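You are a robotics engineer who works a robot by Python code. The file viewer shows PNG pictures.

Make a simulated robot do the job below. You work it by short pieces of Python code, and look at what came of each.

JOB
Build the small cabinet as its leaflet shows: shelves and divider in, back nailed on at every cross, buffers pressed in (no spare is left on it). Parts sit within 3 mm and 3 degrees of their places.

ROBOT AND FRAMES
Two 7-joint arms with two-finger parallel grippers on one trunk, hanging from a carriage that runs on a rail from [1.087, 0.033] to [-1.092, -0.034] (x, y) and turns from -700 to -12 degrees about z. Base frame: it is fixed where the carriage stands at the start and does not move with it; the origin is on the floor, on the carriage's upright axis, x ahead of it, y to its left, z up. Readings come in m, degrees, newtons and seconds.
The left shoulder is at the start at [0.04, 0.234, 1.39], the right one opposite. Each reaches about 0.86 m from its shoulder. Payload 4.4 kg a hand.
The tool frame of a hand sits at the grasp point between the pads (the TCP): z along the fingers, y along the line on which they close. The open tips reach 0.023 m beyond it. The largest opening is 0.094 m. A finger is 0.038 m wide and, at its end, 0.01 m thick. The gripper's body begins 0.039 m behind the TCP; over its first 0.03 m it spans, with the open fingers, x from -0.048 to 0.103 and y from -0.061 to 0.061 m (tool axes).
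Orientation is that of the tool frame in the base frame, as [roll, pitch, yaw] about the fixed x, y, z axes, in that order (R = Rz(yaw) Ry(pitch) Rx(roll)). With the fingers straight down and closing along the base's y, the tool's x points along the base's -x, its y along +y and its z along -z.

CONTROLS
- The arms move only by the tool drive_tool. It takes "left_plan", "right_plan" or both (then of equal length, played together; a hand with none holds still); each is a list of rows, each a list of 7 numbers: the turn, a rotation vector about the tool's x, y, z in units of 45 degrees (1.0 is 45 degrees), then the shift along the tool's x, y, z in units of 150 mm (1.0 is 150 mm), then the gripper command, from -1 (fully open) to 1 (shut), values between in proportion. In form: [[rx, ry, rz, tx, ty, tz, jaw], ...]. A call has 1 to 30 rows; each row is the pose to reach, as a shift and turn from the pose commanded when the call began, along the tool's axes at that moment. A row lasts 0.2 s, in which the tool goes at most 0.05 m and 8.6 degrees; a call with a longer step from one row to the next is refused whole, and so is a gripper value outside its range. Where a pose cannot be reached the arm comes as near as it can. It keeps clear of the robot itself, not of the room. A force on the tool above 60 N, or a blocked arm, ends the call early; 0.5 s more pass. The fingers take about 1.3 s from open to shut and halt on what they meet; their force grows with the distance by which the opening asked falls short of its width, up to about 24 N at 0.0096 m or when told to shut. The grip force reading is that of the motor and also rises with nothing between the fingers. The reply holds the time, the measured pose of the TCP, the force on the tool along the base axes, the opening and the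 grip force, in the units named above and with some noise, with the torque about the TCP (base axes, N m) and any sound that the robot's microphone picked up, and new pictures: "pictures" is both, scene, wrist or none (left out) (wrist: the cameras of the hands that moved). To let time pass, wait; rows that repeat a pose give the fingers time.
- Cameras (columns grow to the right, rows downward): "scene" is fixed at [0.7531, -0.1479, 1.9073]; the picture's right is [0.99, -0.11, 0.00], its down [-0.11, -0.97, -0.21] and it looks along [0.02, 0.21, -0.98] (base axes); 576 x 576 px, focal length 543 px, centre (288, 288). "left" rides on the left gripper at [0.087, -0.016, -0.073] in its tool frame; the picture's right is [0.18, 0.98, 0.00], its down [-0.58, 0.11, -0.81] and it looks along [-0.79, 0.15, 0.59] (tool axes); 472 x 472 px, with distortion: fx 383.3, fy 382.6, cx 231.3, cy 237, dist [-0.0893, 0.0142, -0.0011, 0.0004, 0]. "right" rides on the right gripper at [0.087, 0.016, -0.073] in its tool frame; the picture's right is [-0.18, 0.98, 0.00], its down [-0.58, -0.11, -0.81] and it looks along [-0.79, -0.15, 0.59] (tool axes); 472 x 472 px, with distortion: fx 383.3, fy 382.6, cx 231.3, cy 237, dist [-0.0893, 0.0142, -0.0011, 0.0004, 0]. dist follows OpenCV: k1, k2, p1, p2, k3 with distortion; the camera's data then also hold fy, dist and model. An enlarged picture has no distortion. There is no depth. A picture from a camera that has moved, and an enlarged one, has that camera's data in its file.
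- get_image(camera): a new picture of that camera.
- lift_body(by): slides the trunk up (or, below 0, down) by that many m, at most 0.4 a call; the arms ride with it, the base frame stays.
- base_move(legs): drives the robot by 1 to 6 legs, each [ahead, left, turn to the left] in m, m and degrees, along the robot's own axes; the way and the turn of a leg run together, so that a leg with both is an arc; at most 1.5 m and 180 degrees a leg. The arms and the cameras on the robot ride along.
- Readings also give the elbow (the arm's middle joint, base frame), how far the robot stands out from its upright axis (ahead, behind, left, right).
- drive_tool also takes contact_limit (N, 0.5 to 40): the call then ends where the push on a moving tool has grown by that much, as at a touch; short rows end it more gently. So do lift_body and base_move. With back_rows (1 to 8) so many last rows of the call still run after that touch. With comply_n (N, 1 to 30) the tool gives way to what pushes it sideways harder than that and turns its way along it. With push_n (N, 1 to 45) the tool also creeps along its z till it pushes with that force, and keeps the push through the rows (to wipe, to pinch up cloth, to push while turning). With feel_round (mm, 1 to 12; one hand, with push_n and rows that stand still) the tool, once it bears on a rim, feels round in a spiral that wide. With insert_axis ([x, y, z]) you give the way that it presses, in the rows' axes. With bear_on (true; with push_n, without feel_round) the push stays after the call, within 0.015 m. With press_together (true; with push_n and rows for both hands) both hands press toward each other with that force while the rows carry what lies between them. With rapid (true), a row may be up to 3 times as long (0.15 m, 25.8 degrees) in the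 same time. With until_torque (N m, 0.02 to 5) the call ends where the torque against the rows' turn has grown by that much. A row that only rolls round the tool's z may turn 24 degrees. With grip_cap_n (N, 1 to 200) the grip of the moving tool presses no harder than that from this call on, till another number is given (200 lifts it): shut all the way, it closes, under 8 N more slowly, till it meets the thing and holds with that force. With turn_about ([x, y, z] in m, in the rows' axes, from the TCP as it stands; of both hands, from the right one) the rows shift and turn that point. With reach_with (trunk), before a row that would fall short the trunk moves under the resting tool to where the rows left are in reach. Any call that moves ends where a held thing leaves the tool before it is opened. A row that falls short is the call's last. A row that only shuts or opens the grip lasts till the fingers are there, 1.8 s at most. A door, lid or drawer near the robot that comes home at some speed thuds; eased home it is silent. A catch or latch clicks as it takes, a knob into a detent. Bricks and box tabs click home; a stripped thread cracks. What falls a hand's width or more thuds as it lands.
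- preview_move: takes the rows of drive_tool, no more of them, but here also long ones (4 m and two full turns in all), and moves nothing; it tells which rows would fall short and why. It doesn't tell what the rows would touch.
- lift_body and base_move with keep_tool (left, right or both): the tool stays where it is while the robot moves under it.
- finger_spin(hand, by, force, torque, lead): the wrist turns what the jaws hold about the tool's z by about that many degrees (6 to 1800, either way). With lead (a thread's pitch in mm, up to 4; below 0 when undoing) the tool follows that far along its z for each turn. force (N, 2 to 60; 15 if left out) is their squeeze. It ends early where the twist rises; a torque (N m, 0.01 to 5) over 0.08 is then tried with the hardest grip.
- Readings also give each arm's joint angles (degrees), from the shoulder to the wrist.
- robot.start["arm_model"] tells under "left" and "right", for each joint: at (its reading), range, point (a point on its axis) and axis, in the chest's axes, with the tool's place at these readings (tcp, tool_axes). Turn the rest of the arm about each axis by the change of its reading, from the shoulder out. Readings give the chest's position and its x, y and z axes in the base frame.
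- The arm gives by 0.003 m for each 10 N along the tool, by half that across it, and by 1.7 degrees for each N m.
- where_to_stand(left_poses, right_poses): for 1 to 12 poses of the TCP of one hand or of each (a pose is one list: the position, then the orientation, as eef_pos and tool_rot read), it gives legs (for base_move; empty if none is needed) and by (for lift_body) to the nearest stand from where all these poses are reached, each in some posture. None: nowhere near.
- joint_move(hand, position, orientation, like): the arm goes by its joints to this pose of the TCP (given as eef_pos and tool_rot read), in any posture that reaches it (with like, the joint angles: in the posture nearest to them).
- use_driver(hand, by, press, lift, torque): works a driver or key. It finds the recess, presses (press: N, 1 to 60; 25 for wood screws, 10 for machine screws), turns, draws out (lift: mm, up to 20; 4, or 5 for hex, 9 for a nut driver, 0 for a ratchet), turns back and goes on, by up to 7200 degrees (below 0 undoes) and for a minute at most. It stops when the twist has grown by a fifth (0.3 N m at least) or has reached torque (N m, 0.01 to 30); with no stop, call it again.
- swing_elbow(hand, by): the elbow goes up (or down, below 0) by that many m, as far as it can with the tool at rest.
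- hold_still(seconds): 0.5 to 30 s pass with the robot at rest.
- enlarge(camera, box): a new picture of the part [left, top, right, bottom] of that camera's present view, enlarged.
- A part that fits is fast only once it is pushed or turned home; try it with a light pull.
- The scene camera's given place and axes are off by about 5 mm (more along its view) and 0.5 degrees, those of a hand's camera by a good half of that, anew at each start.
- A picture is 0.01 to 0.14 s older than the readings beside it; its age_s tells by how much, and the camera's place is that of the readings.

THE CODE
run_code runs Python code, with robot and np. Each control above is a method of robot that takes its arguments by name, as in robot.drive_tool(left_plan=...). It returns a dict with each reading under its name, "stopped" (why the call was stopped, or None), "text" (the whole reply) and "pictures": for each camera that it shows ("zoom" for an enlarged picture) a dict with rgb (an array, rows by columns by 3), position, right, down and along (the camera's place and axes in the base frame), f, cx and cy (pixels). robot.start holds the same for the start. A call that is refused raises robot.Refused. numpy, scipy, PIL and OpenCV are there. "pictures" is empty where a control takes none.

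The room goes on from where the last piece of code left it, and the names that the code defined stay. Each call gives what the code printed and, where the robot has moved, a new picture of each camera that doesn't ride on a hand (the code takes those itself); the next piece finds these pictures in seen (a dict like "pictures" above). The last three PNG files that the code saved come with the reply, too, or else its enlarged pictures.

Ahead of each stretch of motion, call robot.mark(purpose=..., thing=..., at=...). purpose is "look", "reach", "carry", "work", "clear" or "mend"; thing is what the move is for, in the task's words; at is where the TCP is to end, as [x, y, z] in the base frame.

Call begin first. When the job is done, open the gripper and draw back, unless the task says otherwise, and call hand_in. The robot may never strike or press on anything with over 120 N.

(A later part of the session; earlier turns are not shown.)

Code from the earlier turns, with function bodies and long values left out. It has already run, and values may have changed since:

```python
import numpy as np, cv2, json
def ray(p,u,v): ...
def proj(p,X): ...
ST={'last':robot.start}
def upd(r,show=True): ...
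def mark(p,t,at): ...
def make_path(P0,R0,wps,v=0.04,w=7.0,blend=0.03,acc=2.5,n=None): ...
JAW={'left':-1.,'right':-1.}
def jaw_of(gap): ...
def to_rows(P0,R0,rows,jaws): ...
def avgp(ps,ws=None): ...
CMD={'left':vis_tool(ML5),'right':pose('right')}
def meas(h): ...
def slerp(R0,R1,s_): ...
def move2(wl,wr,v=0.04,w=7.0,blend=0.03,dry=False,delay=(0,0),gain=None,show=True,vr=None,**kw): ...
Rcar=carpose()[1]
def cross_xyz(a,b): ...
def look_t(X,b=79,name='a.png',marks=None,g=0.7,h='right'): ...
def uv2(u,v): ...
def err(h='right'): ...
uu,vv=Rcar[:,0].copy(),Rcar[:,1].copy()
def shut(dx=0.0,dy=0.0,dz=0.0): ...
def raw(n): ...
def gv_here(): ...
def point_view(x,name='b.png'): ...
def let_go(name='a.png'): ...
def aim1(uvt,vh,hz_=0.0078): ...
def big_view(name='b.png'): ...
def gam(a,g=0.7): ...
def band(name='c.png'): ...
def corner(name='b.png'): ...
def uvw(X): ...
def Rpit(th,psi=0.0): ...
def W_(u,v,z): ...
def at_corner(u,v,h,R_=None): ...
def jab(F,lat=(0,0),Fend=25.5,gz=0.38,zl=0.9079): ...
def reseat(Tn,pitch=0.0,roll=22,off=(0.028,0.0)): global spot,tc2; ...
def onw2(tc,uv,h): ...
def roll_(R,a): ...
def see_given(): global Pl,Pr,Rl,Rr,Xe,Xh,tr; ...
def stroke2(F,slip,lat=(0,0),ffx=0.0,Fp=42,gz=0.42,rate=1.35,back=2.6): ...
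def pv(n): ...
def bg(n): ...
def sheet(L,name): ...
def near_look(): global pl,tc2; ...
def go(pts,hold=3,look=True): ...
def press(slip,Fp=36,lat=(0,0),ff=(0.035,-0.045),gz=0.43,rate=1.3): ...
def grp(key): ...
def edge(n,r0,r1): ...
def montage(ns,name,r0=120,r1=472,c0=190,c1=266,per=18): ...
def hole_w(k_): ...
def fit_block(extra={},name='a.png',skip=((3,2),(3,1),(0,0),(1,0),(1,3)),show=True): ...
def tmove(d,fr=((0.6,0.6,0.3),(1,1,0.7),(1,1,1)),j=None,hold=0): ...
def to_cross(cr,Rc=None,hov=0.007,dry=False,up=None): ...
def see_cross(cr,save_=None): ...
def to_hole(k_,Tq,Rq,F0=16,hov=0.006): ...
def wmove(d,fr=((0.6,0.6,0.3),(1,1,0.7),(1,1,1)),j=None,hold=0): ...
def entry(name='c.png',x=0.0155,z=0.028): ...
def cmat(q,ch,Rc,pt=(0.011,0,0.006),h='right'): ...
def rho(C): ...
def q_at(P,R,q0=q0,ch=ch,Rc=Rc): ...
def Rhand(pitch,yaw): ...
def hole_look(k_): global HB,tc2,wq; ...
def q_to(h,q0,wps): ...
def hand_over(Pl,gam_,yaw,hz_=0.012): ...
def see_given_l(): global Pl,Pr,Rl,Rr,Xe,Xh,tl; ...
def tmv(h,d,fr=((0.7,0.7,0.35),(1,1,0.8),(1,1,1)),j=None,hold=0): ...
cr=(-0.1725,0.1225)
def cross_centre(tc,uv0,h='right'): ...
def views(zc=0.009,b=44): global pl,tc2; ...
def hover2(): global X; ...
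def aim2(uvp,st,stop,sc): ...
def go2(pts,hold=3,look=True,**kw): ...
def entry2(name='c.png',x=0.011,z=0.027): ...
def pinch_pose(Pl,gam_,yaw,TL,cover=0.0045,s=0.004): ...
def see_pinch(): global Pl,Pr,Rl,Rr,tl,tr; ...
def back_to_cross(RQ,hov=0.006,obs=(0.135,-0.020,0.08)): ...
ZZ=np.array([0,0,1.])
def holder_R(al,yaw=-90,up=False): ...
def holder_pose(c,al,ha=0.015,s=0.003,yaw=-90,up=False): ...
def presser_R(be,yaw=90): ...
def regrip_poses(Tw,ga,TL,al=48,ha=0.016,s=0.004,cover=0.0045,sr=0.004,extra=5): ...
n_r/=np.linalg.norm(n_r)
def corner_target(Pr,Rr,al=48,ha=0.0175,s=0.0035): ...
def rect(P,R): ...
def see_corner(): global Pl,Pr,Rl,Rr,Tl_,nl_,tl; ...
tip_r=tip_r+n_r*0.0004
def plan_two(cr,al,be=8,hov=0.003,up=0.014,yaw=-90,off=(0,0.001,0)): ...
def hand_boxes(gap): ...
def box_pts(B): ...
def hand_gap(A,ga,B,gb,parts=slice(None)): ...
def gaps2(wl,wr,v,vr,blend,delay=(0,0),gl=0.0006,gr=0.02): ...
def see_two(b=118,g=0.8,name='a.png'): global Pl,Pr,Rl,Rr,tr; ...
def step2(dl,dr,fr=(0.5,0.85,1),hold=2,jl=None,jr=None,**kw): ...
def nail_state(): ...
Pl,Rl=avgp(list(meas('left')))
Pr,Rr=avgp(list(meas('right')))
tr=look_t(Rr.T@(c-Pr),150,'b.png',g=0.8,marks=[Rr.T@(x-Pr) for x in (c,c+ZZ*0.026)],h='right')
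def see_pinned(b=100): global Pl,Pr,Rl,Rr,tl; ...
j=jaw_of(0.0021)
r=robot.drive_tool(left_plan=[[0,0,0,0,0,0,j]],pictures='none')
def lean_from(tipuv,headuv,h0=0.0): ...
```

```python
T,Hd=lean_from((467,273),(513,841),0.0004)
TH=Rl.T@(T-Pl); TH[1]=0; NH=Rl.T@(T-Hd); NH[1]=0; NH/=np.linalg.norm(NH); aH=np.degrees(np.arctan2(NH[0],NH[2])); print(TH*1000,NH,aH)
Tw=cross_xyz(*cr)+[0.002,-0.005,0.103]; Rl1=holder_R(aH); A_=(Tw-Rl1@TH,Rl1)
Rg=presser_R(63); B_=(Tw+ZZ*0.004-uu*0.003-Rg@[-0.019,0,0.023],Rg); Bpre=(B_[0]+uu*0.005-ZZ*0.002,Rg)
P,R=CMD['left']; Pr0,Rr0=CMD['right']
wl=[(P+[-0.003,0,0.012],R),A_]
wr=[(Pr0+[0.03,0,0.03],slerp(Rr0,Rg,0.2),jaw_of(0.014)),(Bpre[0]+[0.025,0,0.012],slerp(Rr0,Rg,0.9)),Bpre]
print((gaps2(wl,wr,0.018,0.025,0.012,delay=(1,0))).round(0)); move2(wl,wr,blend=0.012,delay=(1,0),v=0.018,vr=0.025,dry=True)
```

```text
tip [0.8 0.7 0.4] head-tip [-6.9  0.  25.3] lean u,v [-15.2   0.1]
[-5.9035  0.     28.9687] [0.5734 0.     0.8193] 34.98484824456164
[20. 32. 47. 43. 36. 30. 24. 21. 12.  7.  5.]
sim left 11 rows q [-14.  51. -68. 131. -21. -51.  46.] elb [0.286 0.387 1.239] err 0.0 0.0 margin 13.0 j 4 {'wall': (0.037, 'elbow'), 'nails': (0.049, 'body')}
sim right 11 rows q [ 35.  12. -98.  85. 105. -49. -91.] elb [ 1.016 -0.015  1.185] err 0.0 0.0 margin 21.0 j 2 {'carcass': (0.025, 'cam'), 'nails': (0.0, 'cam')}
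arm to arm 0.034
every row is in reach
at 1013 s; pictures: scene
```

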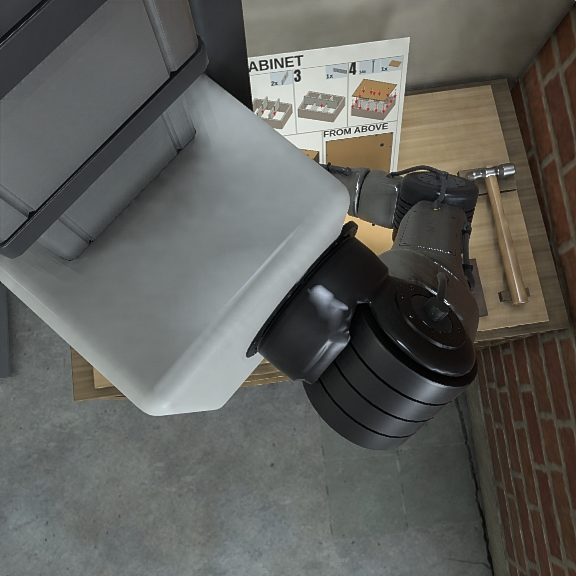

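```python
sh=np.array([0.004,-0.022,0]); A_=(A_[0]+sh,A_[1]); B_=(B_[0]+sh,B_[1]); Bpre=(Bpre[0]+sh,Rg)
mark('mend','nail',A_[0])
r=robot.drive_tool(left_plan=[[0,0,0,0,0,0,1]],pictures='none'); upd(r,False); JAW['left']=1.0; print(r['left_finger_gap'])
wl=[(P+[-0.003,0,0.012],R),A_]
wr=[(Pr0+[0.03,-0.005,0.03],slerp(Rr0,Rg,0.2),jaw_of(0.014)),(Bpre[0]+[0.025,0,0.012],slerp(Rr0,Rg,0.9)),Bpre]
print((gaps2(wl,wr,0.018,0.025,0.012,delay=(1,0))).round(0))
r=move2(wl,wr,blend=0.012,delay=(1,0),v=0.018,vr=0.025,pictures='none',show=False,gain=0); print(r['stopped'],r['left_finger_gap'],r['left_contact_force'],r['right_contact_force'],r['left_elbow'])
def see_tip_r(b=100):
    global Pl,Rl,Pr,Rr,tr,tip_r,n_r
    Pl,Rl=avgp(list(meas('left'))); Pr,Rr=avgp(list(meas('right')))
    tip_r=Rr.T@(Pl+Rl@TH-Pr); n_r=Rr.T@Rl@NH; a=np.array([-0.019,0,0.023])-tip_r; f=np.array([-n_r[2],0,n_r[0]])
    print('tip in right',(tip_r*1000).round(1),'dir',n_r.round(3),'apex along',round(-a@n_r*1000,1),'past',round(a@f*1000,1),'err',(err('right')*1000).round(1))
    mk=[tip_r,tip_r-n_r*0.0262,Rr.T@(Pl+Rl@[-0.019,0,0.023]-Pr)]; tr=look_t(tip_r-n_r*0.012,b,'a.png',g=0.7,marks=mk,h='right'); print('marks',(proj(tr,mk)*2+.5).round(0).tolist())
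see_tip_r()
```

```text
0.0018
[20. 32. 47. 42. 36. 29. 24. 21. 12.  7.  5.]
None 0.0018 [0.4, 0.6, -0.5] [-0.5, -0.4, -0.4] [0.2874, 0.3714, 1.2265]
tip in right [-19.3  -0.3  23.9] dir [0.89  0.003 0.455] apex along 0.1 past -0.9 err [-1.4 -1.1  1.5]
marks [[434.0, 201.0], [521.0, 776.0], [471.0, 567.0]]
at 1021 s; pictures: scene, a.png
```

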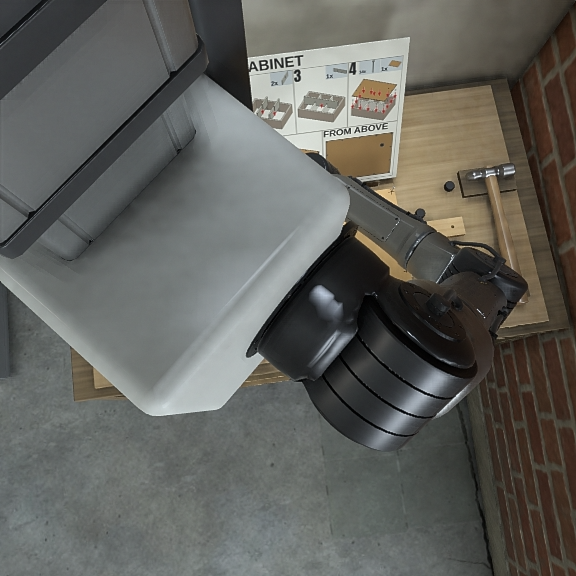

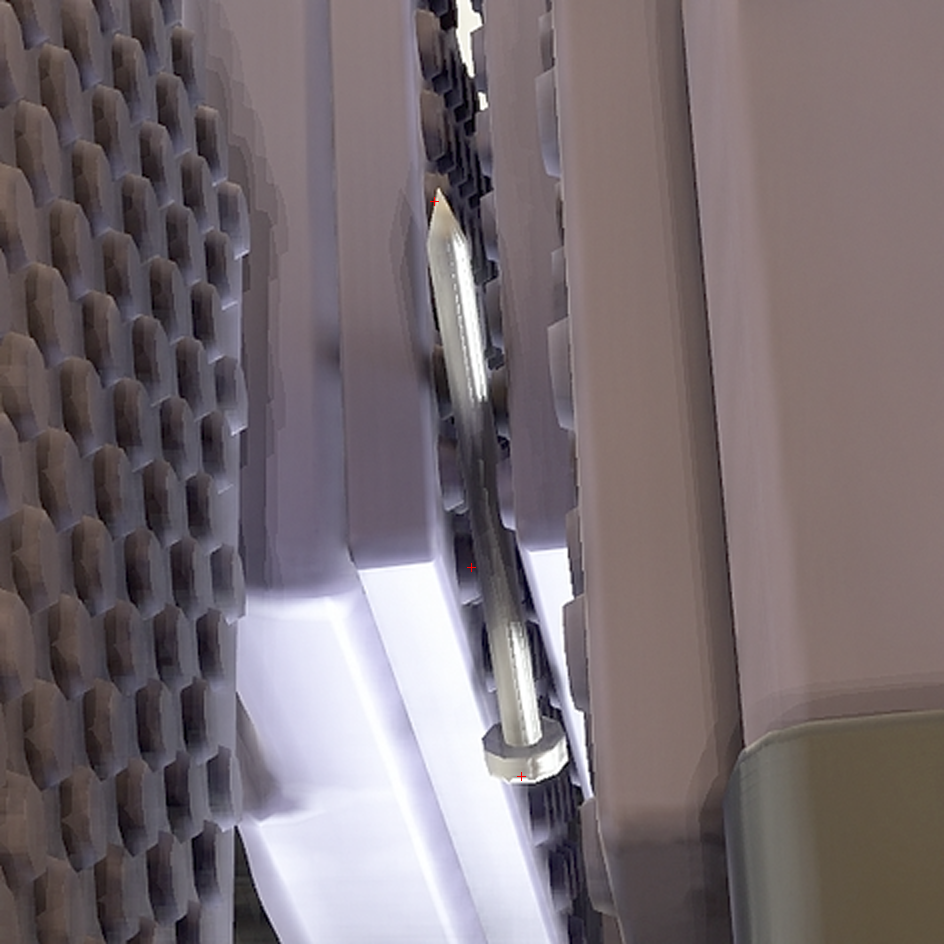

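```python
print(ST['last']['left_grasp_force'])
TH=TH+NH*0.0005
r=tmv('right',(-4.6,0,1.7),j=jaw_of(0.011)); see_tip_r()
```

```text
0.3
F [-0.4, 0.2, -2.2] gap 0.0111 err [-1.9 -1.8  0.1] 
tip in right [-13.7   0.2  23.8] dir [0.891 0.001 0.454] apex along 5.0 past 1.7 err [-1.9 -1.8  0.1]
marks [[435.0, 189.0], [526.0, 789.0], [475.0, 580.0]]
at 1022 s; pictures: scene, a.png
```

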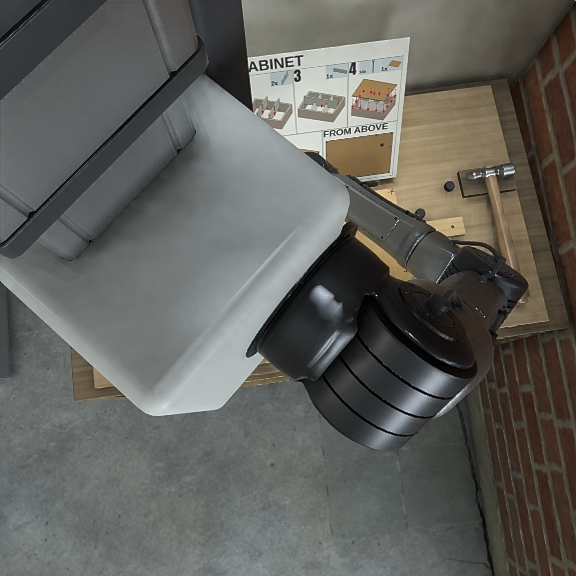

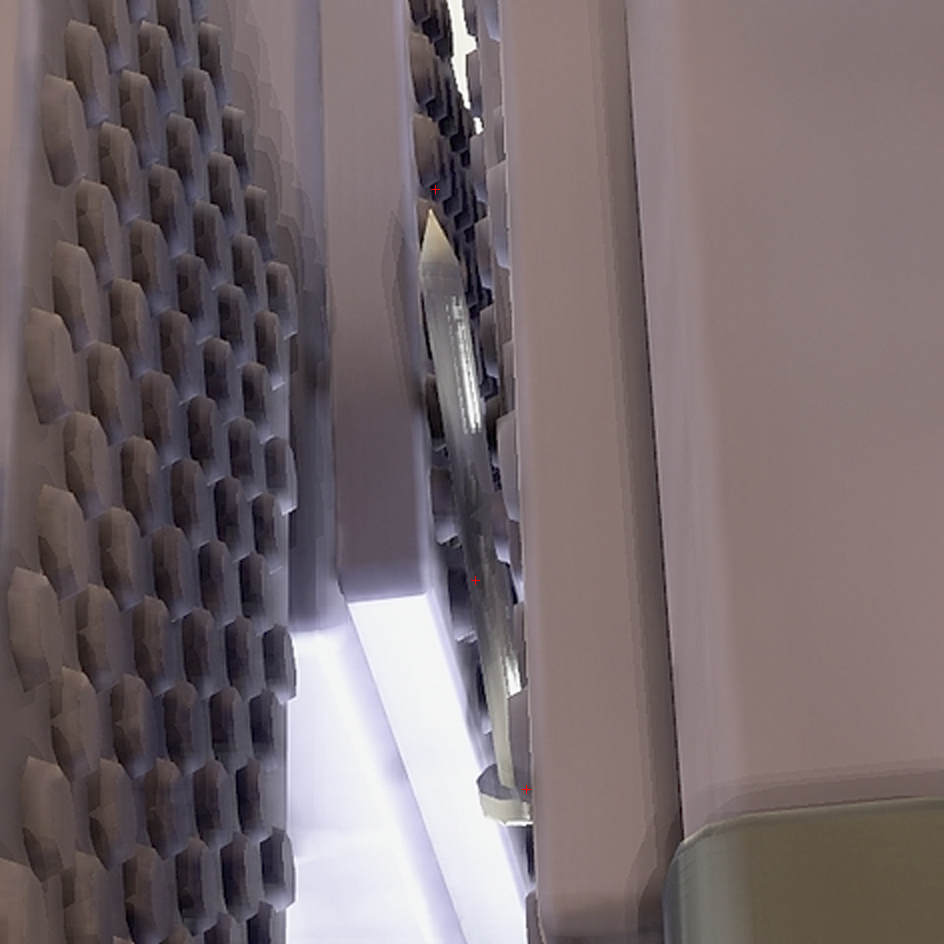

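```python
print(ST['last']['left_contact_force'])
r=tmv('right',(-0.2,0,1.8),fr=((1,1,1),),hold=2); print(r.get('left_mean force')); see_tip_r()
```

```text
[-0.4, 0.5, -0.2]
F [-0.04, 0.01, 0.04] gap 0.0111 err [-1.2 -1.8  1.9] 
[0.21, -0.12, -0.23]
tip in right [-14.2   0.3  20. ] dir [0.891 0.001 0.455] apex along 3.0 past 4.9 err [-1.2 -1.8  1.9]
marks [[433.0, 185.0], [525.0, 787.0], [474.0, 582.0]]
at 1022 s; pictures: scene, a.png
```

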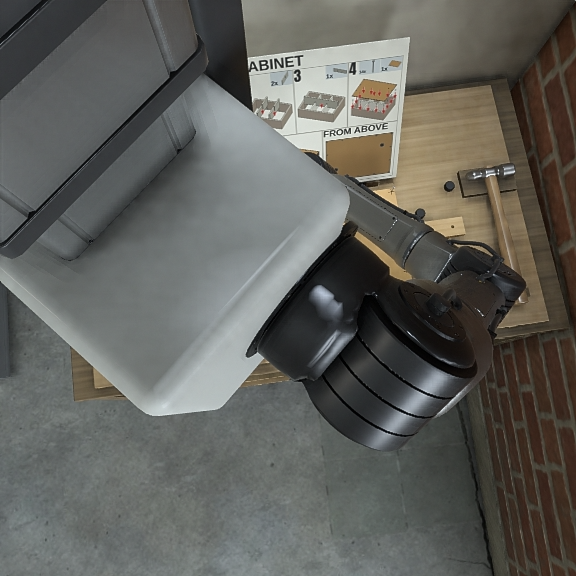

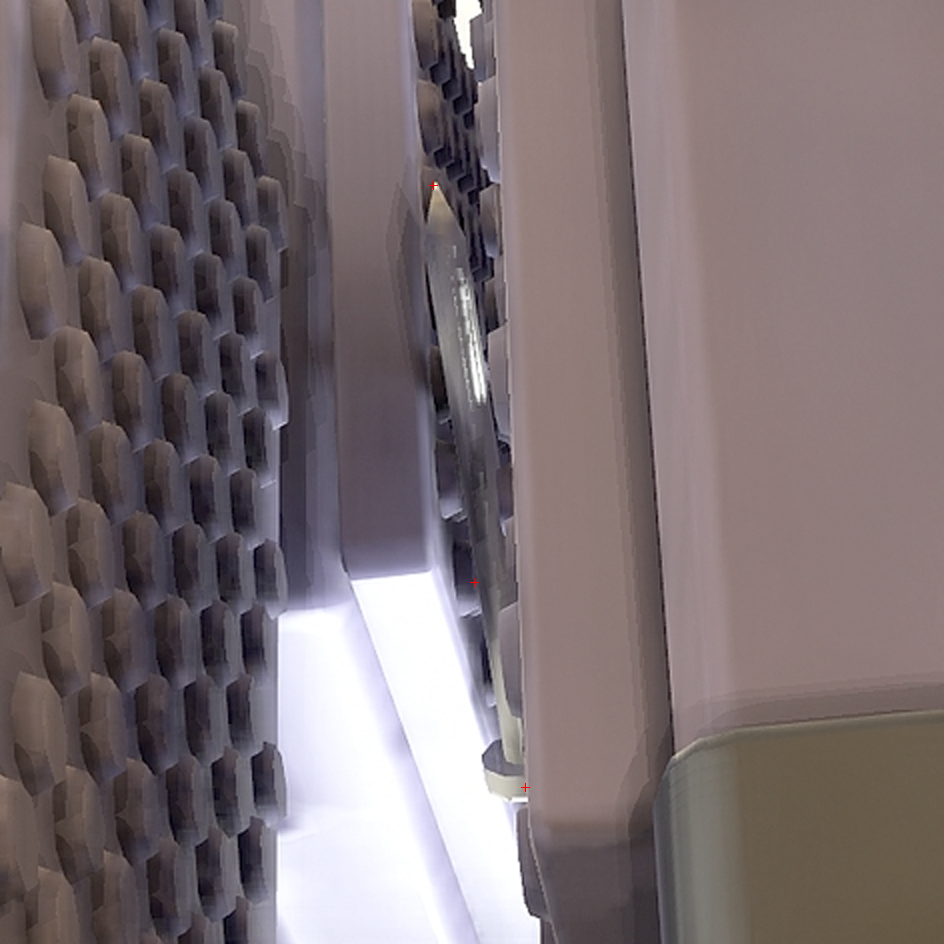

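```python
r=shut(0,0,0); print(r['left_contact_force'],r['left_finger_gap'],r['left_grasp_force'])
if r['right_grasp_force']>21:
    Pl,Rl=avgp(list(meas('left'))); Pr,Rr=avgp(list(meas('right'))); tip_r=Rr.T@(Pl+Rl@TH-Pr); tip_r[1]=0; n_r=Rr.T@Rl@NH; n_r[1]=0; n_r/=np.linalg.norm(n_r); print(tip_r*1000,n_r)
    P2,R2,n_,f_=corner_target(Pr,Rr,48,0.0167,0.0033); P,R=CMD['left']; j=jaw_of(0.012); mark('mend','nail',P2)
    rows=[(P,R)]+[x[:2] for x in make_path(P,R,[(P2,R2)],0.02,5,0.003)]; rows+=[rows[-1]]*2
    r=robot.drive_tool(left_plan=to_rows(P,R,rows,[j]*len(rows)),pictures='none'); upd(r,False); CMD['left']=(P2,R2); JAW['left']=j
    print(r['stopped'],r['right_finger_gap'],r['right_grasp_force'],r.get('left_mean force')); see_corner()
```

```text
shut 0.0004 24.3 [0.1, 0.0, 0.1]
[0.3, 0.6, -0.2] 0.0018 0.5
[-14.2208   0.      19.8449] [0.8905 0.     0.4549]
None 0.0004 23.9 [-0.07, 0.32, -0.08]
tip in left [-2.6 -1.7 32.8] dir [0.743 0.002 0.669] ha 18.7 s 3.7 err [-1.8  1.7 -1. ]
at 1026 s; pictures: scene, a.png
```

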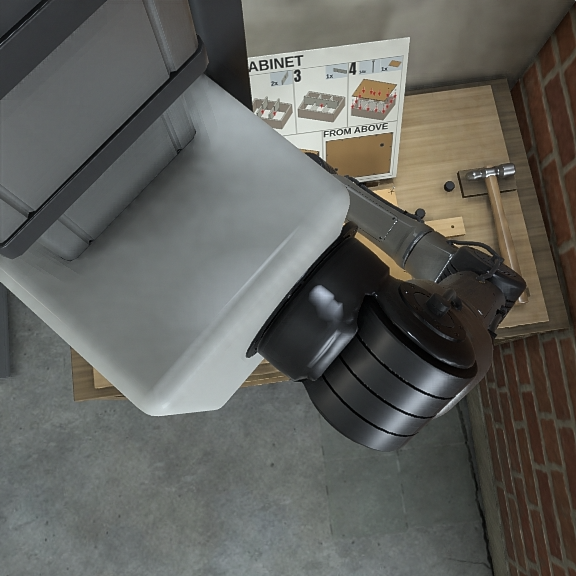

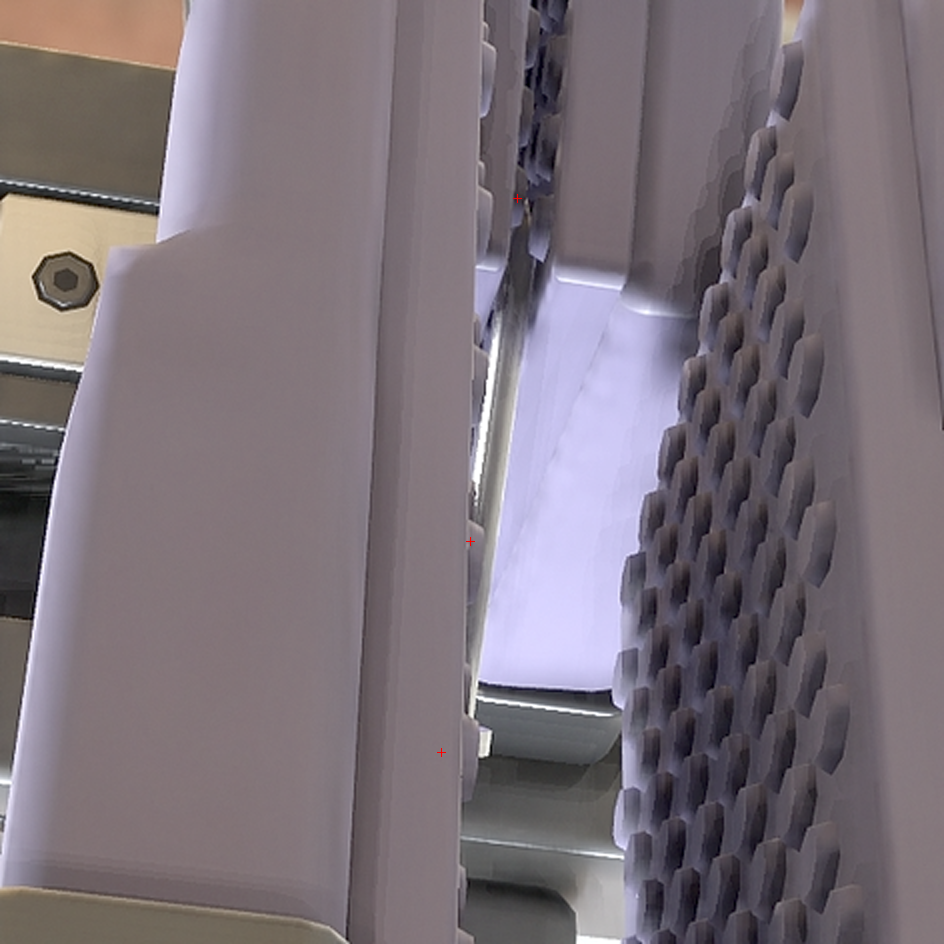

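```python
r=tmv('left',(1.6,-1.3,1.0),fr=((1,1,1),),hold=1)
r=robot.drive_tool(left_plan=[[0,0,0,0,0,0,1]]*2,pictures='none'); upd(r,False); JAW['left']=1.0
print(r['left_finger_gap'],r['left_grasp_force'],r.get('left_mean force'),r.get('right_mean force'),r['right_finger_gap']); see_corner()
```

```text
F [-0.2, 0.6, -0.9] gap 0.0114 err [-1.3  1.6 -0.6] 
0.0006 24.3 [0.31, -0.01, -0.13] [-0.03, 0.04, -0.07] 0.0004
tip in left [-4.6 -0.5 31.4] dir [0.743 0.002 0.669] ha 16.3 s 3.4 err [-1.3  1.8 -0.6]
at 1028 s; pictures: scene, a.png
```

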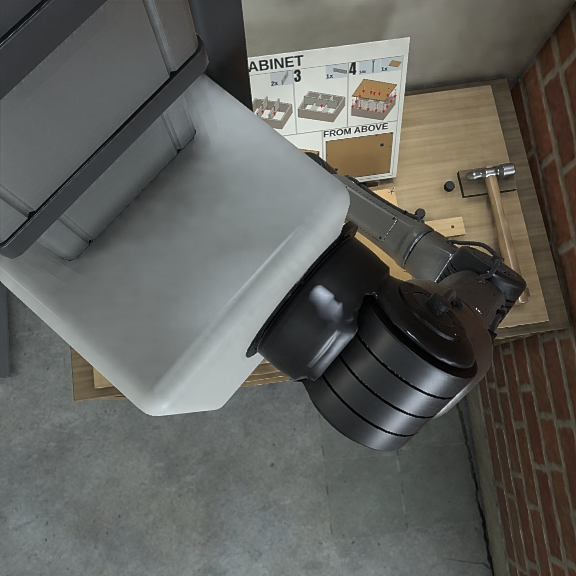

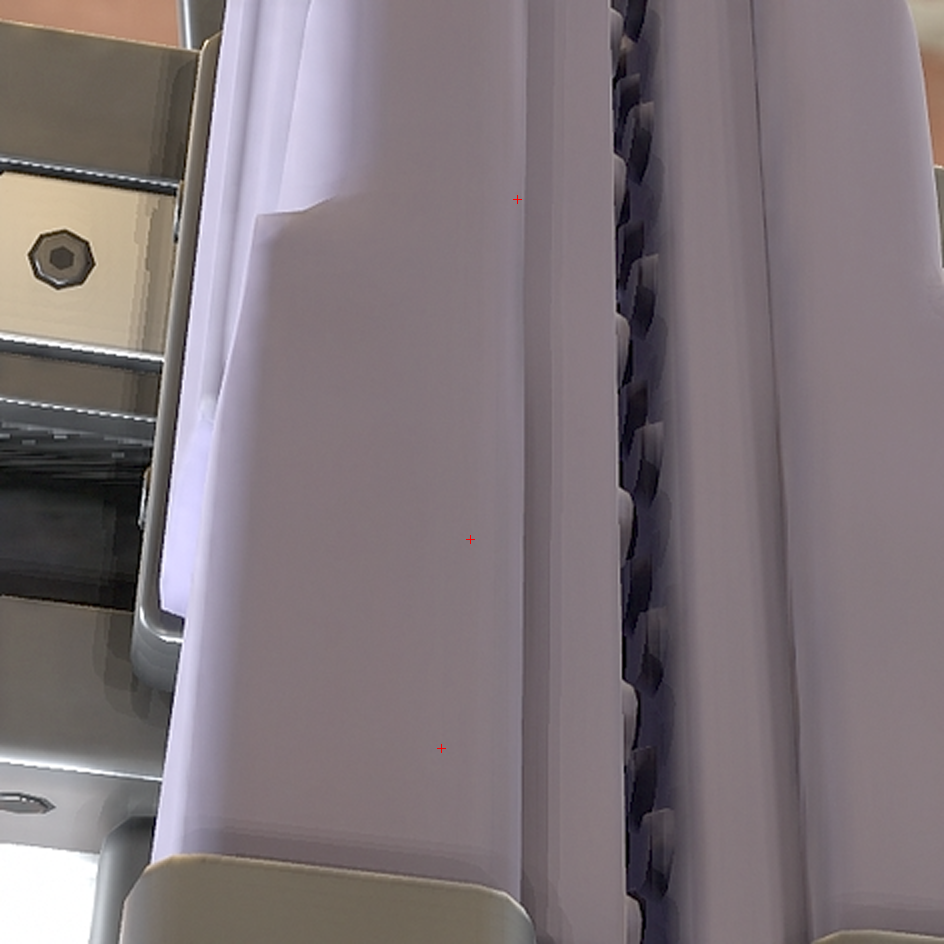

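```python
def hand_boxes(gap):
    g=gap/2
    B=[((-0.019,g,-0.015),(0.019,g+0.013,0.023)),((-0.019,-g-0.013,-0.015),(0.019,-g,0.023)),((-0.019,-g-0.02,-0.039),(0.019,g+0.02,-0.015)),
       ((-0.03,-0.061,-0.069),(0.03,0.061,-0.039)),((-0.049,-0.018,-0.095),(-0.03,0.018,-0.039)),((0.03,-0.035,-0.1),(0.115,0.035,-0.045)),((-0.035,-0.045,-0.15),(0.035,0.045,-0.069))]
    return [(np.array(a),np.array(b)) for a,b in B]
TH=Tl_.copy(); TH[1]=0; NH=nl_.copy(); NH[1]=0; aH=np.degrees(np.arctan2(NH[0],NH[2]))
r=robot.drive_tool(right_plan=[[0,0,0,0,0,0,jaw_of(0.020)]],pictures='none'); upd(r,False); JAW['right']=jaw_of(0.020)
H_,Q_=plan_two(cr,aH,be=5,hov=0.002,up=0.012,off=(0.0003,0.0012,0))
Pl,Rl=CMD['left']; Pr,Rr=CMD['right']
wl=[(Pl+[-0.008,0.004,-0.002],Rl),(H_[0]+[-0.003,0,0.03],H_[1]),(H_[0]+[-0.001,0,0.008],H_[1]),H_]
wr=[(Pr+[0.02,0,0.002],Rr),(Q_[0]+[0.03,-0.008,0.045],slerp(Rr,Q_[1],0.6)),(Q_[0]+[0.006,0,0.015],Q_[1]),Q_]
g=gaps2(wl,wr,0.018,0.025,0.012); print(g.round(0))
if g[1:].min()>4:
    mark('carry','nail',H_[0])
    r=move2(wl,wr,blend=0.012,v=0.018,vr=0.025,pictures='none',show=False,gain=0); print(r['stopped'],r['left_finger_gap'],r['left_contact_force'],r['right_contact_force'])
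    nail_state(); see_two(79)
```

```text
[ 9. 17. 23. 29. 38. 46. 42. 38. 33. 31. 25. 14. 10.]
None 0.0006 [0.1, -0.2, 0.2] [0.2, -0.6, 1.5]
holder point [-0.19  2.66 19.92] presser point [-2.03  2.86 39.  ]
tip-cross [-0.2  2.5  3.4] head-tip [ 0.   0.2 26.2] head in right [-12.4   0.1  32.2] err l,r [-0.7  1.3 -1.4] [-1.4 -1.7 -0.6]
marks [[502.0, 169.0], [433.0, 254.0], [453.0, 842.0]]
at 1032 s; pictures: scene, a.png
```

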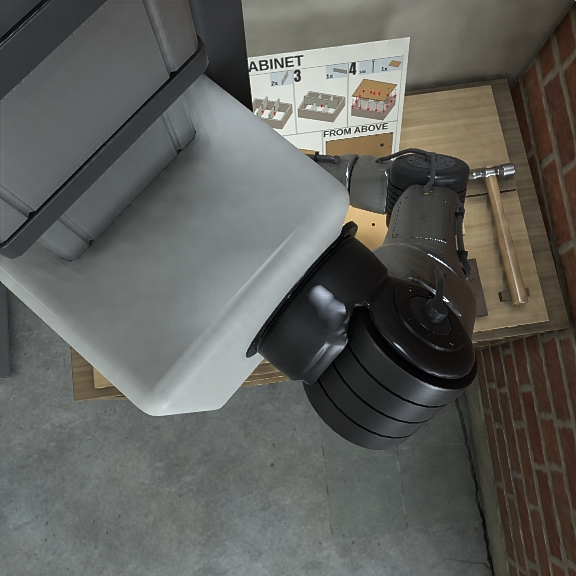

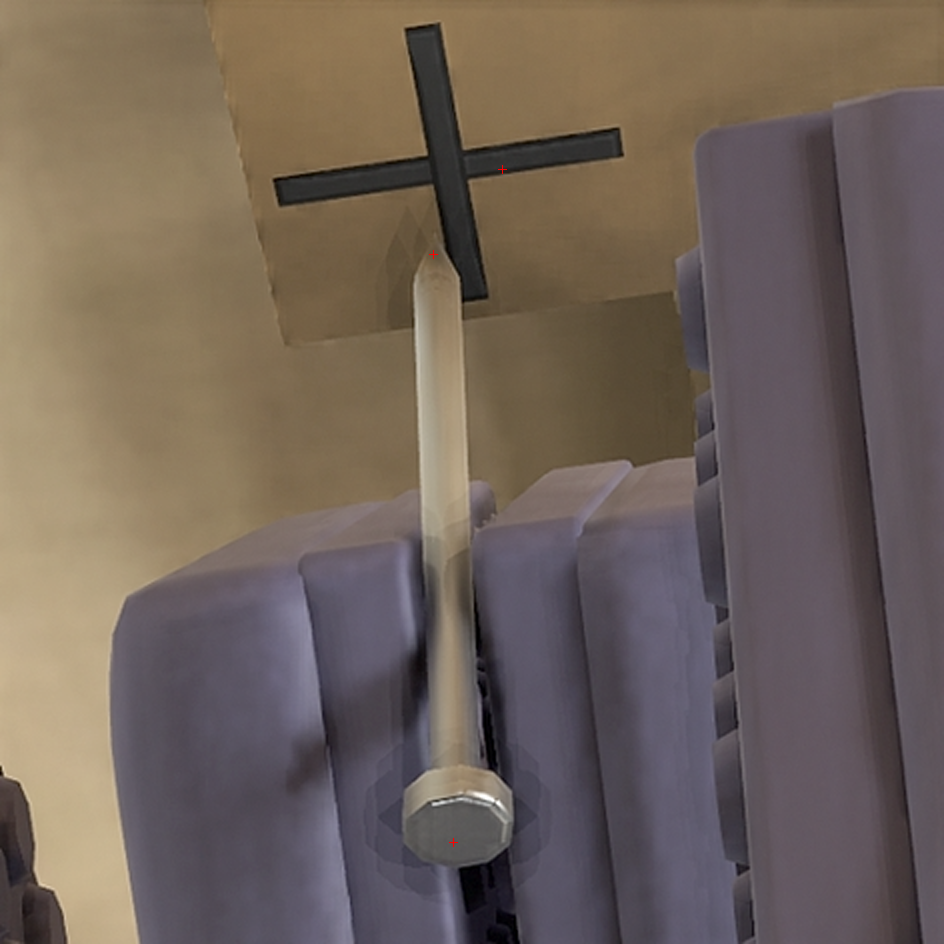

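```python
mark('carry','nail',CMD['left'][0]+[0,0,-0.004])
F=step2((0,-1.1,-3.8),(1.8,-0.7,-9.0),hold=2); see_two(79)
mark('work','nail',CMD['right'][0]+[0,0,-0.004])
r=robot.drive_tool(right_plan=[[0,0,0,0,0,0,1]],pictures='none'); upd(r,False); JAW['right']=1.0
a0,b0=nail_state(); dz=b0[2]-25.8; KP=np.array([0.13,-0.12,-0.42]); z0=np.array([0,0,-dz])
F=step2(None,[z0*0.6,z0+KP*1,z0+KP*6,z0+KP*10],hold=3); a1,b1=nail_state()
```

```text
FL [-1.1  0.3  3.1] FR [-0.4  0.3 -0. ] gaps 0.0006 0.0195  []
tip-cross [-0.6  1.1  0.3] head-tip [-0.   0.2 26.2] head in right [-15.5  -0.5  26.6] err l,r [-0.9  1.  -2.1] [-1.  -0.4 -0.7]
marks [[485.0, 183.0], [454.0, 207.0], [475.0, 820.0]]
holder point [-0.49  1.24 16.84] presser point [-0.43  1.18 30.08]
FL [-1.5  0.1  2.3] FR [ 1.8 -0.1 12.9] gaps 0.0006 0.0  []
holder point [-0.48  1.47 16.47] presser point [ 0.88  1.16 24.86]
at 1035 s; pictures: scene, a.png
```

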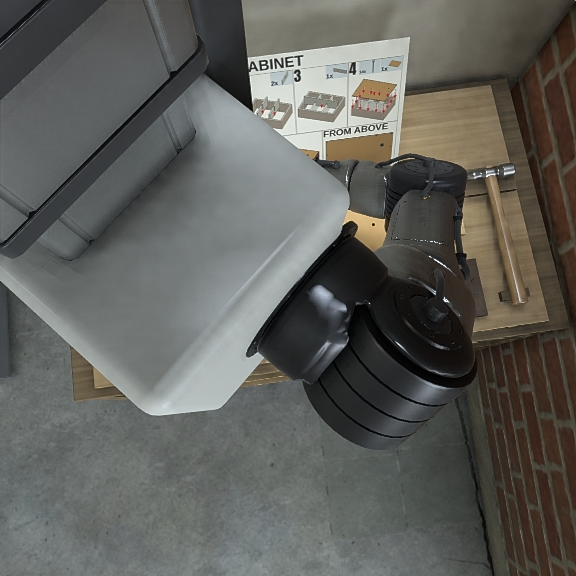

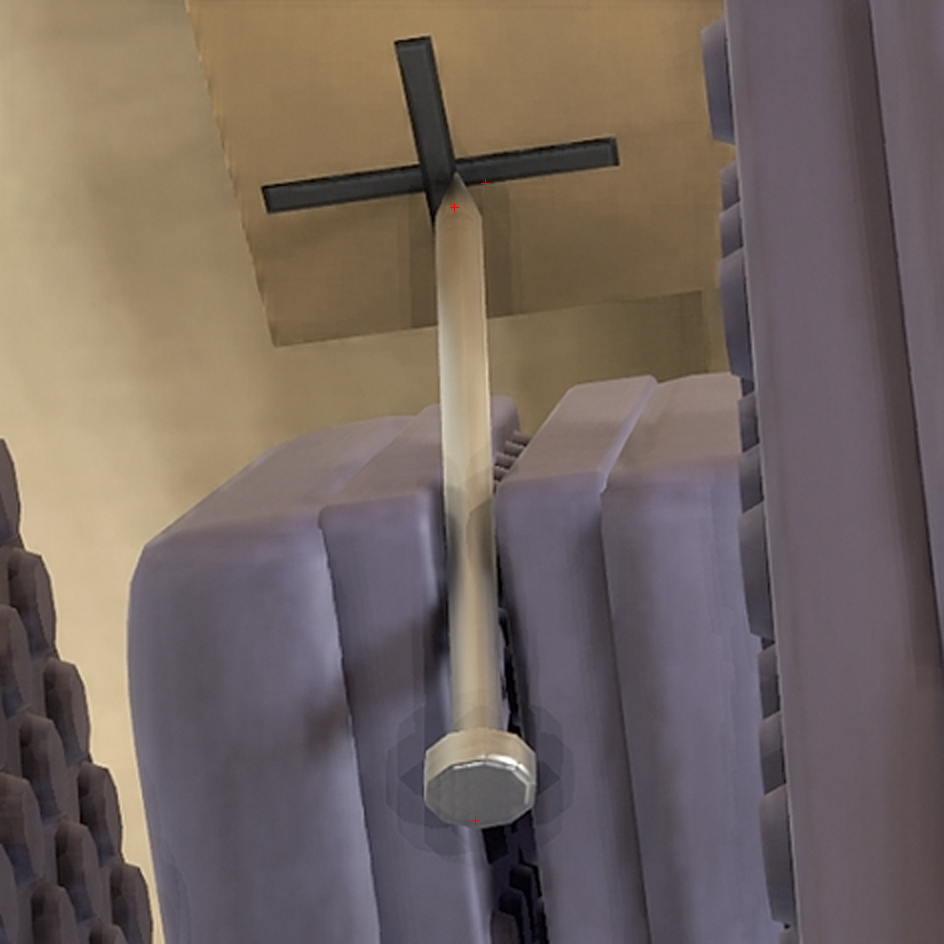

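```python
F=step2(None,(0.8,0.3,1.1),fr=(1,),hold=3); a1,b1=nail_state()
if abs(F['right'][0]-0.04*F['right'][2])<0.9 and abs(F['right'][1])<0.9 and F['right'][2]>5:
    j=jaw_of(0.014); mark('clear','nail',CMD['left'][0]+[-0.003,0,0.004])
    r=robot.drive_tool(left_plan=[[0,0,0,0,0,0,j]],pictures='none'); upd(r,False); JAW['left']=j
    F=step2((-5.0,0,4.0),None,fr=(0.6,1),hold=3); a1,b1=nail_state(); see_pinned()
```

```text
FL [-0.3 -0.7  2.6] FR [-1.1  0.5  8.1] gaps 0.0006 0.0  []
holder point [-0.23  1.   16.63] presser point [ 0.78  0.42 25.12]
at 1036 s; pictures: scene
```

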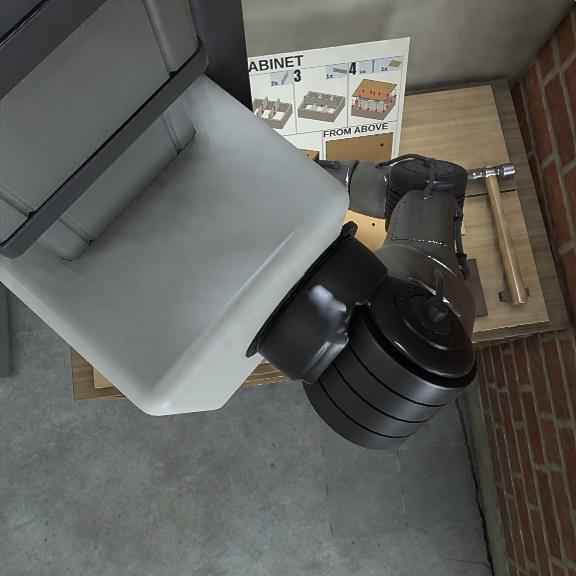

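```python
mark('work','nail',CMD['right'][0]+[0,0,-0.003])
r=robot.drive_tool(left_plan=[[0,0,0,0,0,0,1]]*3,grip_cap_n=1,pictures='none'); upd(r,False); print(r['left_finger_gap'],r['left_grasp_force'],r.get('left_mean force'),r.get('right_mean force')); a0,b0=nail_state()
```

```text
0.0006 23.7 [0.2, -1.06, 2.8] [-0.84, 0.56, 7.77]
holder point [ 0.06  1.24 16.7 ] presser point [ 0.86  0.55 25.08]
at 1037 s; pictures: scene
```

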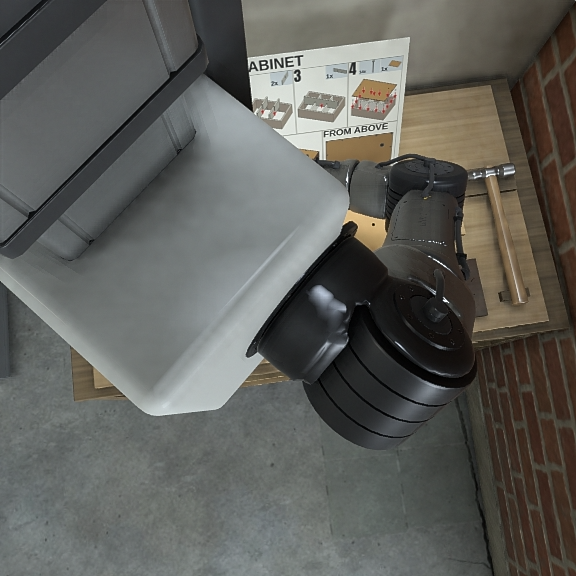

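```python
j=jaw_of(0.013)
r=robot.drive_tool(left_plan=[[0,0,0,0,0,0,j]],grip_cap_n=200,pictures='none'); upd(r,False); JAW['left']=j
F=step2((0,-0.5,2.0),None,fr=(1,),hold=3); a1,b1=nail_state(); see_pinned()
```

```text
FL [-0.3 -0.3 -0.1] FR [ 0.5 -0.4  8.6] gaps 0.0126 0.0  []
holder point [ 0.52  0.76 17.25] presser point [ 1.3   0.05 25.51]
marks [[526.0, 153.0], [431.0, 803.0], [403.0, 801.0]]
at 1039 s; pictures: scene, a.png
```

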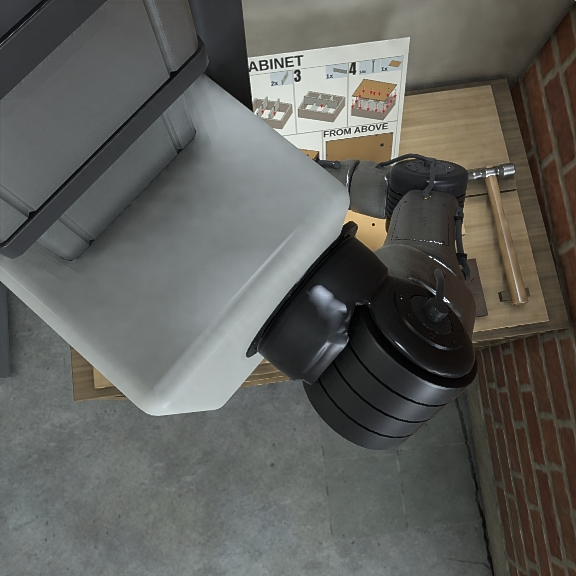

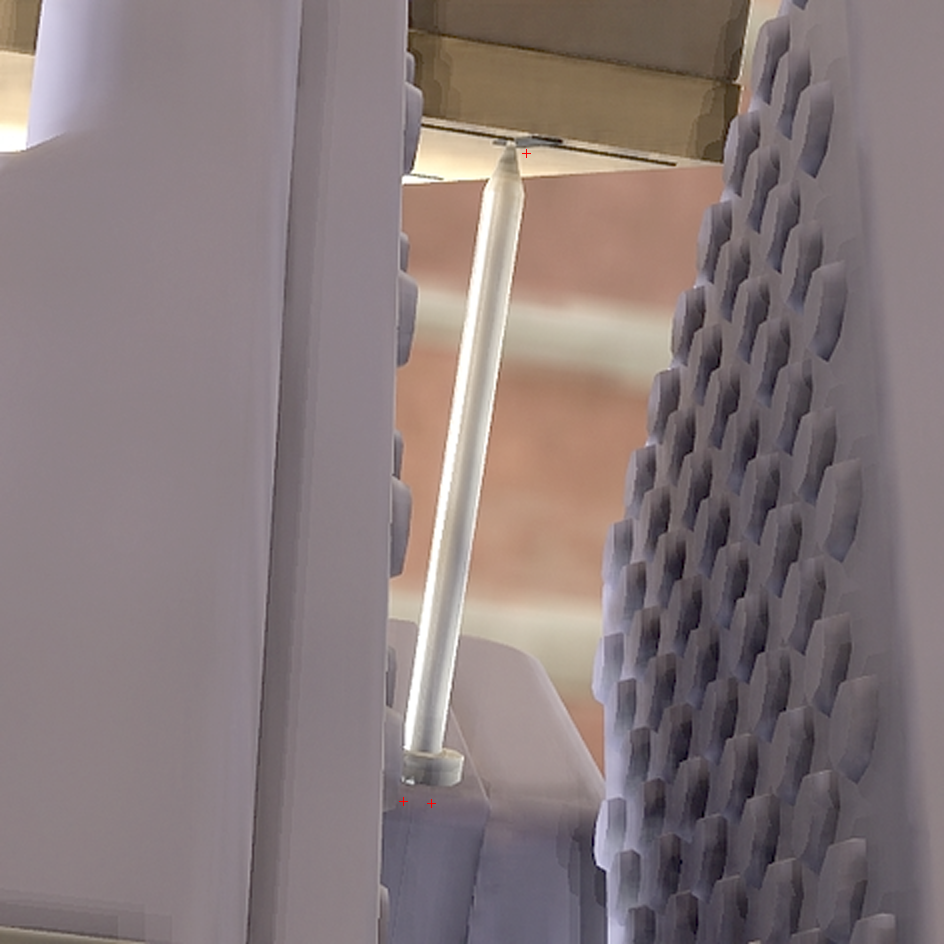

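```python
j=jaw_of(0.0021); mark('work','nail',CMD['right'][0]+[0,0,-0.003])
r=robot.drive_tool(left_plan=[[0,0,0,0,0,0,j]],pictures='none'); upd(r,False); JAW['left']=j; print(r['left_finger_gap'],r['left_grasp_force'],r['left_contact_force'],r['right_contact_force'])
F=step2(None,(1.2,-1.5,-7.4),fr=(0.4,0.8,1),hold=3); a1,b1=nail_state(); print(ST['last']['left_grasp_force'],ST['last']['right_wrist_torque'])
```

```text
0.0016 1.3 [-0.9, 3.0, -0.2] [0.2, -2.2, 8.6]
FL [ 0.3  2.4 -0.5] FR [ 1.3 -3.  23.5] gaps 0.0019 0.0  []
holder point [ 0.69  0.87 16.83] presser point [ 1.5  -0.05 23.99]
1.4 [-0.01, 0.39, 0.01]
at 1041 s; pictures: scene
```

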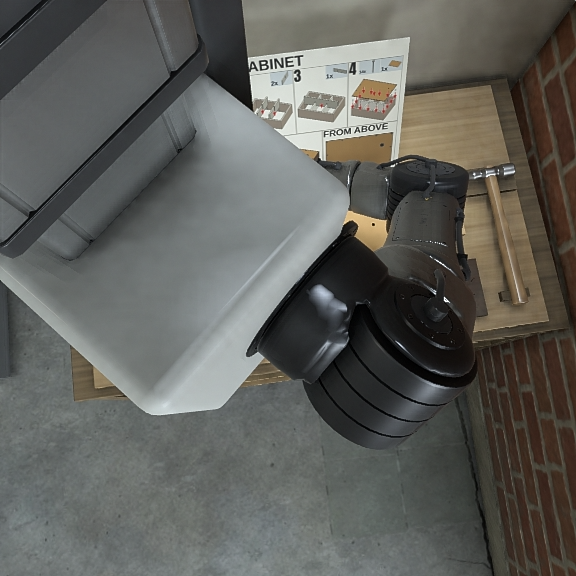

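```python
j=jaw_of(0.013)
r=robot.drive_tool(left_plan=[[0,0,0,0,0,0,j]]*2,pictures='none'); upd(r,False); JAW['left']=j; print(r['left_contact_force'],r.get('right_mean force'),r['right_contact_force'])
nail_state(); see_pinned()
```

```text
[-0.1, -0.1, 0.3] [1.43, -1.17, 22.62] [1.6, 0.4, 24.9]
holder point [ 0.39 -0.04 17.2 ] presser point [ 1.36  1.25 23.58]
marks [[525.0, 147.0], [431.0, 797.0], [439.0, 752.0]]
at 1043 s; pictures: scene, a.png
```

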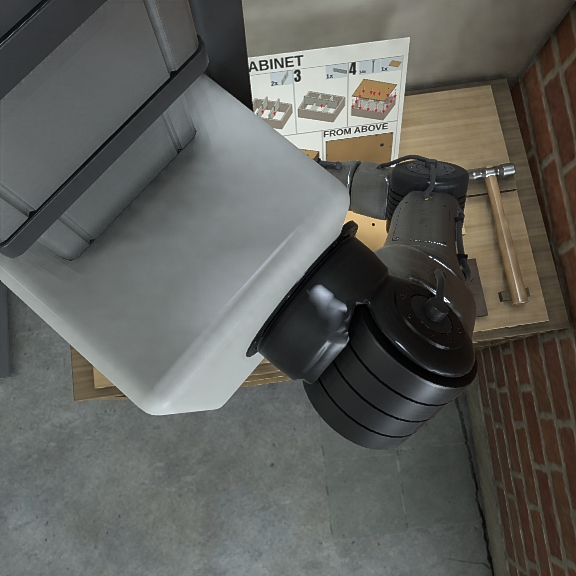

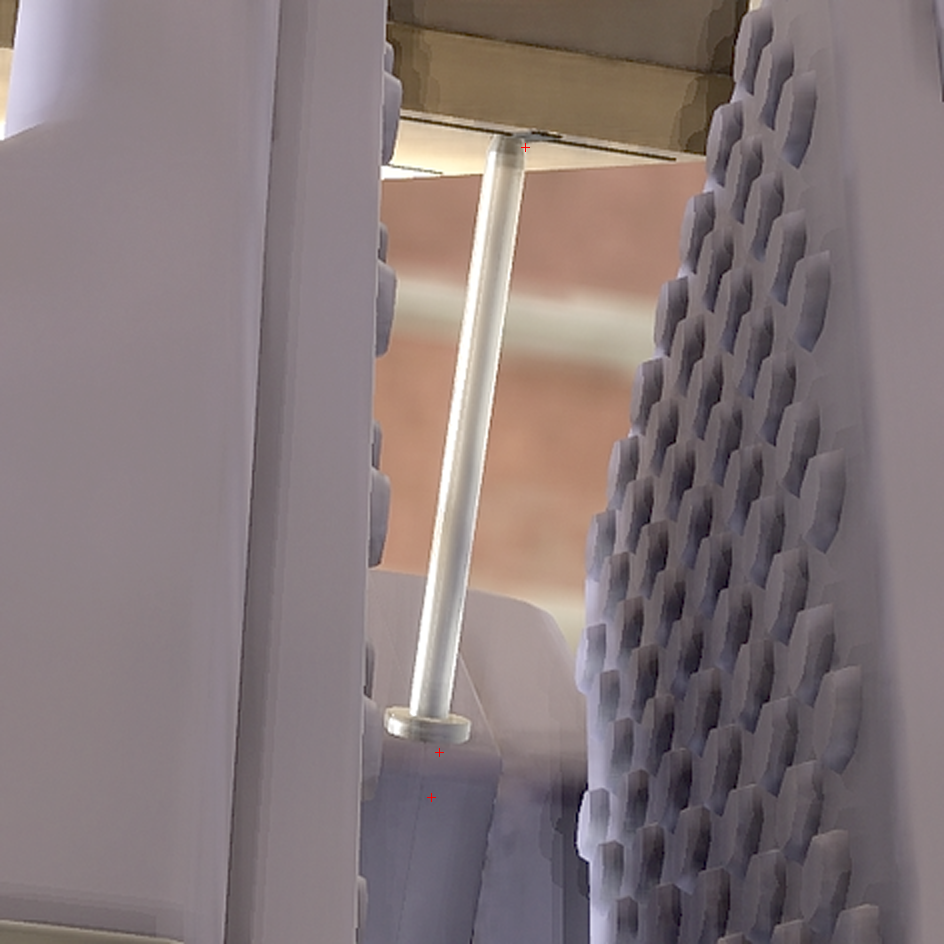

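```python
mark('clear','nail',CMD['right'][0]+[0,0,0.02])
F=step2(None,(-1.5,1.4,5.5),fr=(0.4,0.8,1),hold=3); a1,b1=nail_state(); see_pinned()
```

```text
FL [-0.4 -0.1 -0.2] FR [ 0.4 -0.2 10.9] gaps 0.0128 0.0  []
holder point [ 0.43 -0.42 17.5 ] presser point [ 2.07  0.34 24.41]
marks [[526.0, 151.0], [432.0, 800.0], [413.0, 770.0]]
at 1044 s; pictures: scene, a.png
```

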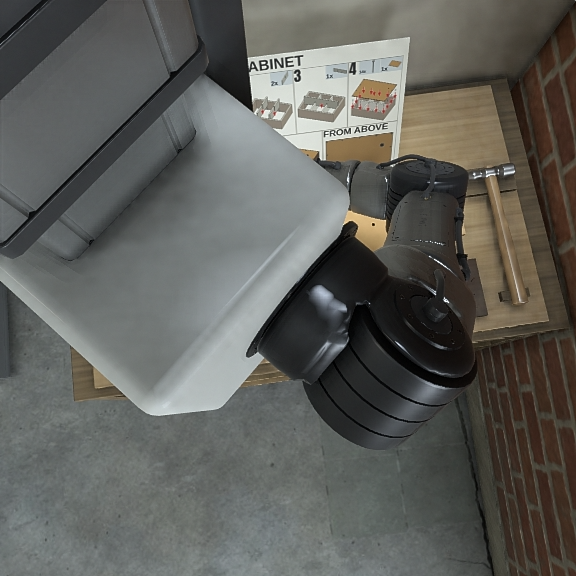

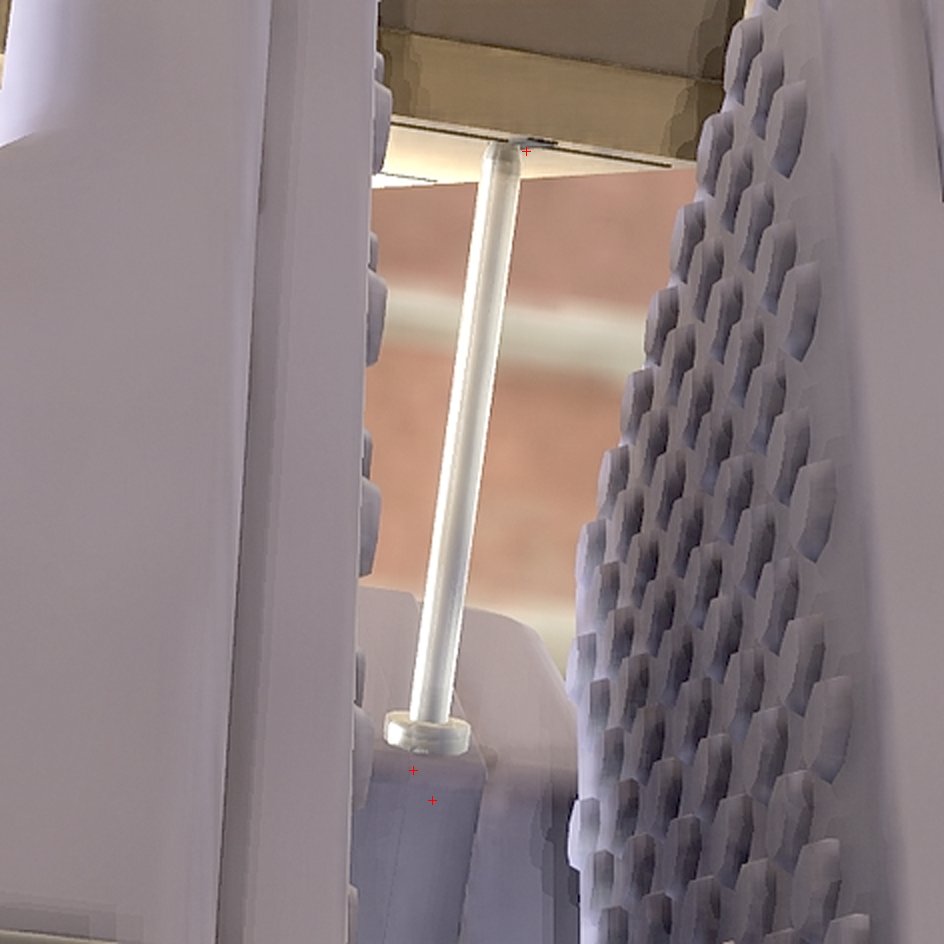

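```python
F=step2(None,[(-0.8,0.6,2.4),(-1.5,1.1,4.8),(-1.5,1.2,8),(-1.5,1.2,13)],hold=0); see_pinned()
```

```text
FL [-0.6  0.  -0.2] FR [0.1 0.3 0.1] gaps 0.0128 0.0  []
marks [[528.0, 152.0], [433.0, 800.0], [413.0, 1027.0]]
at 1045 s; pictures: scene, a.png
```

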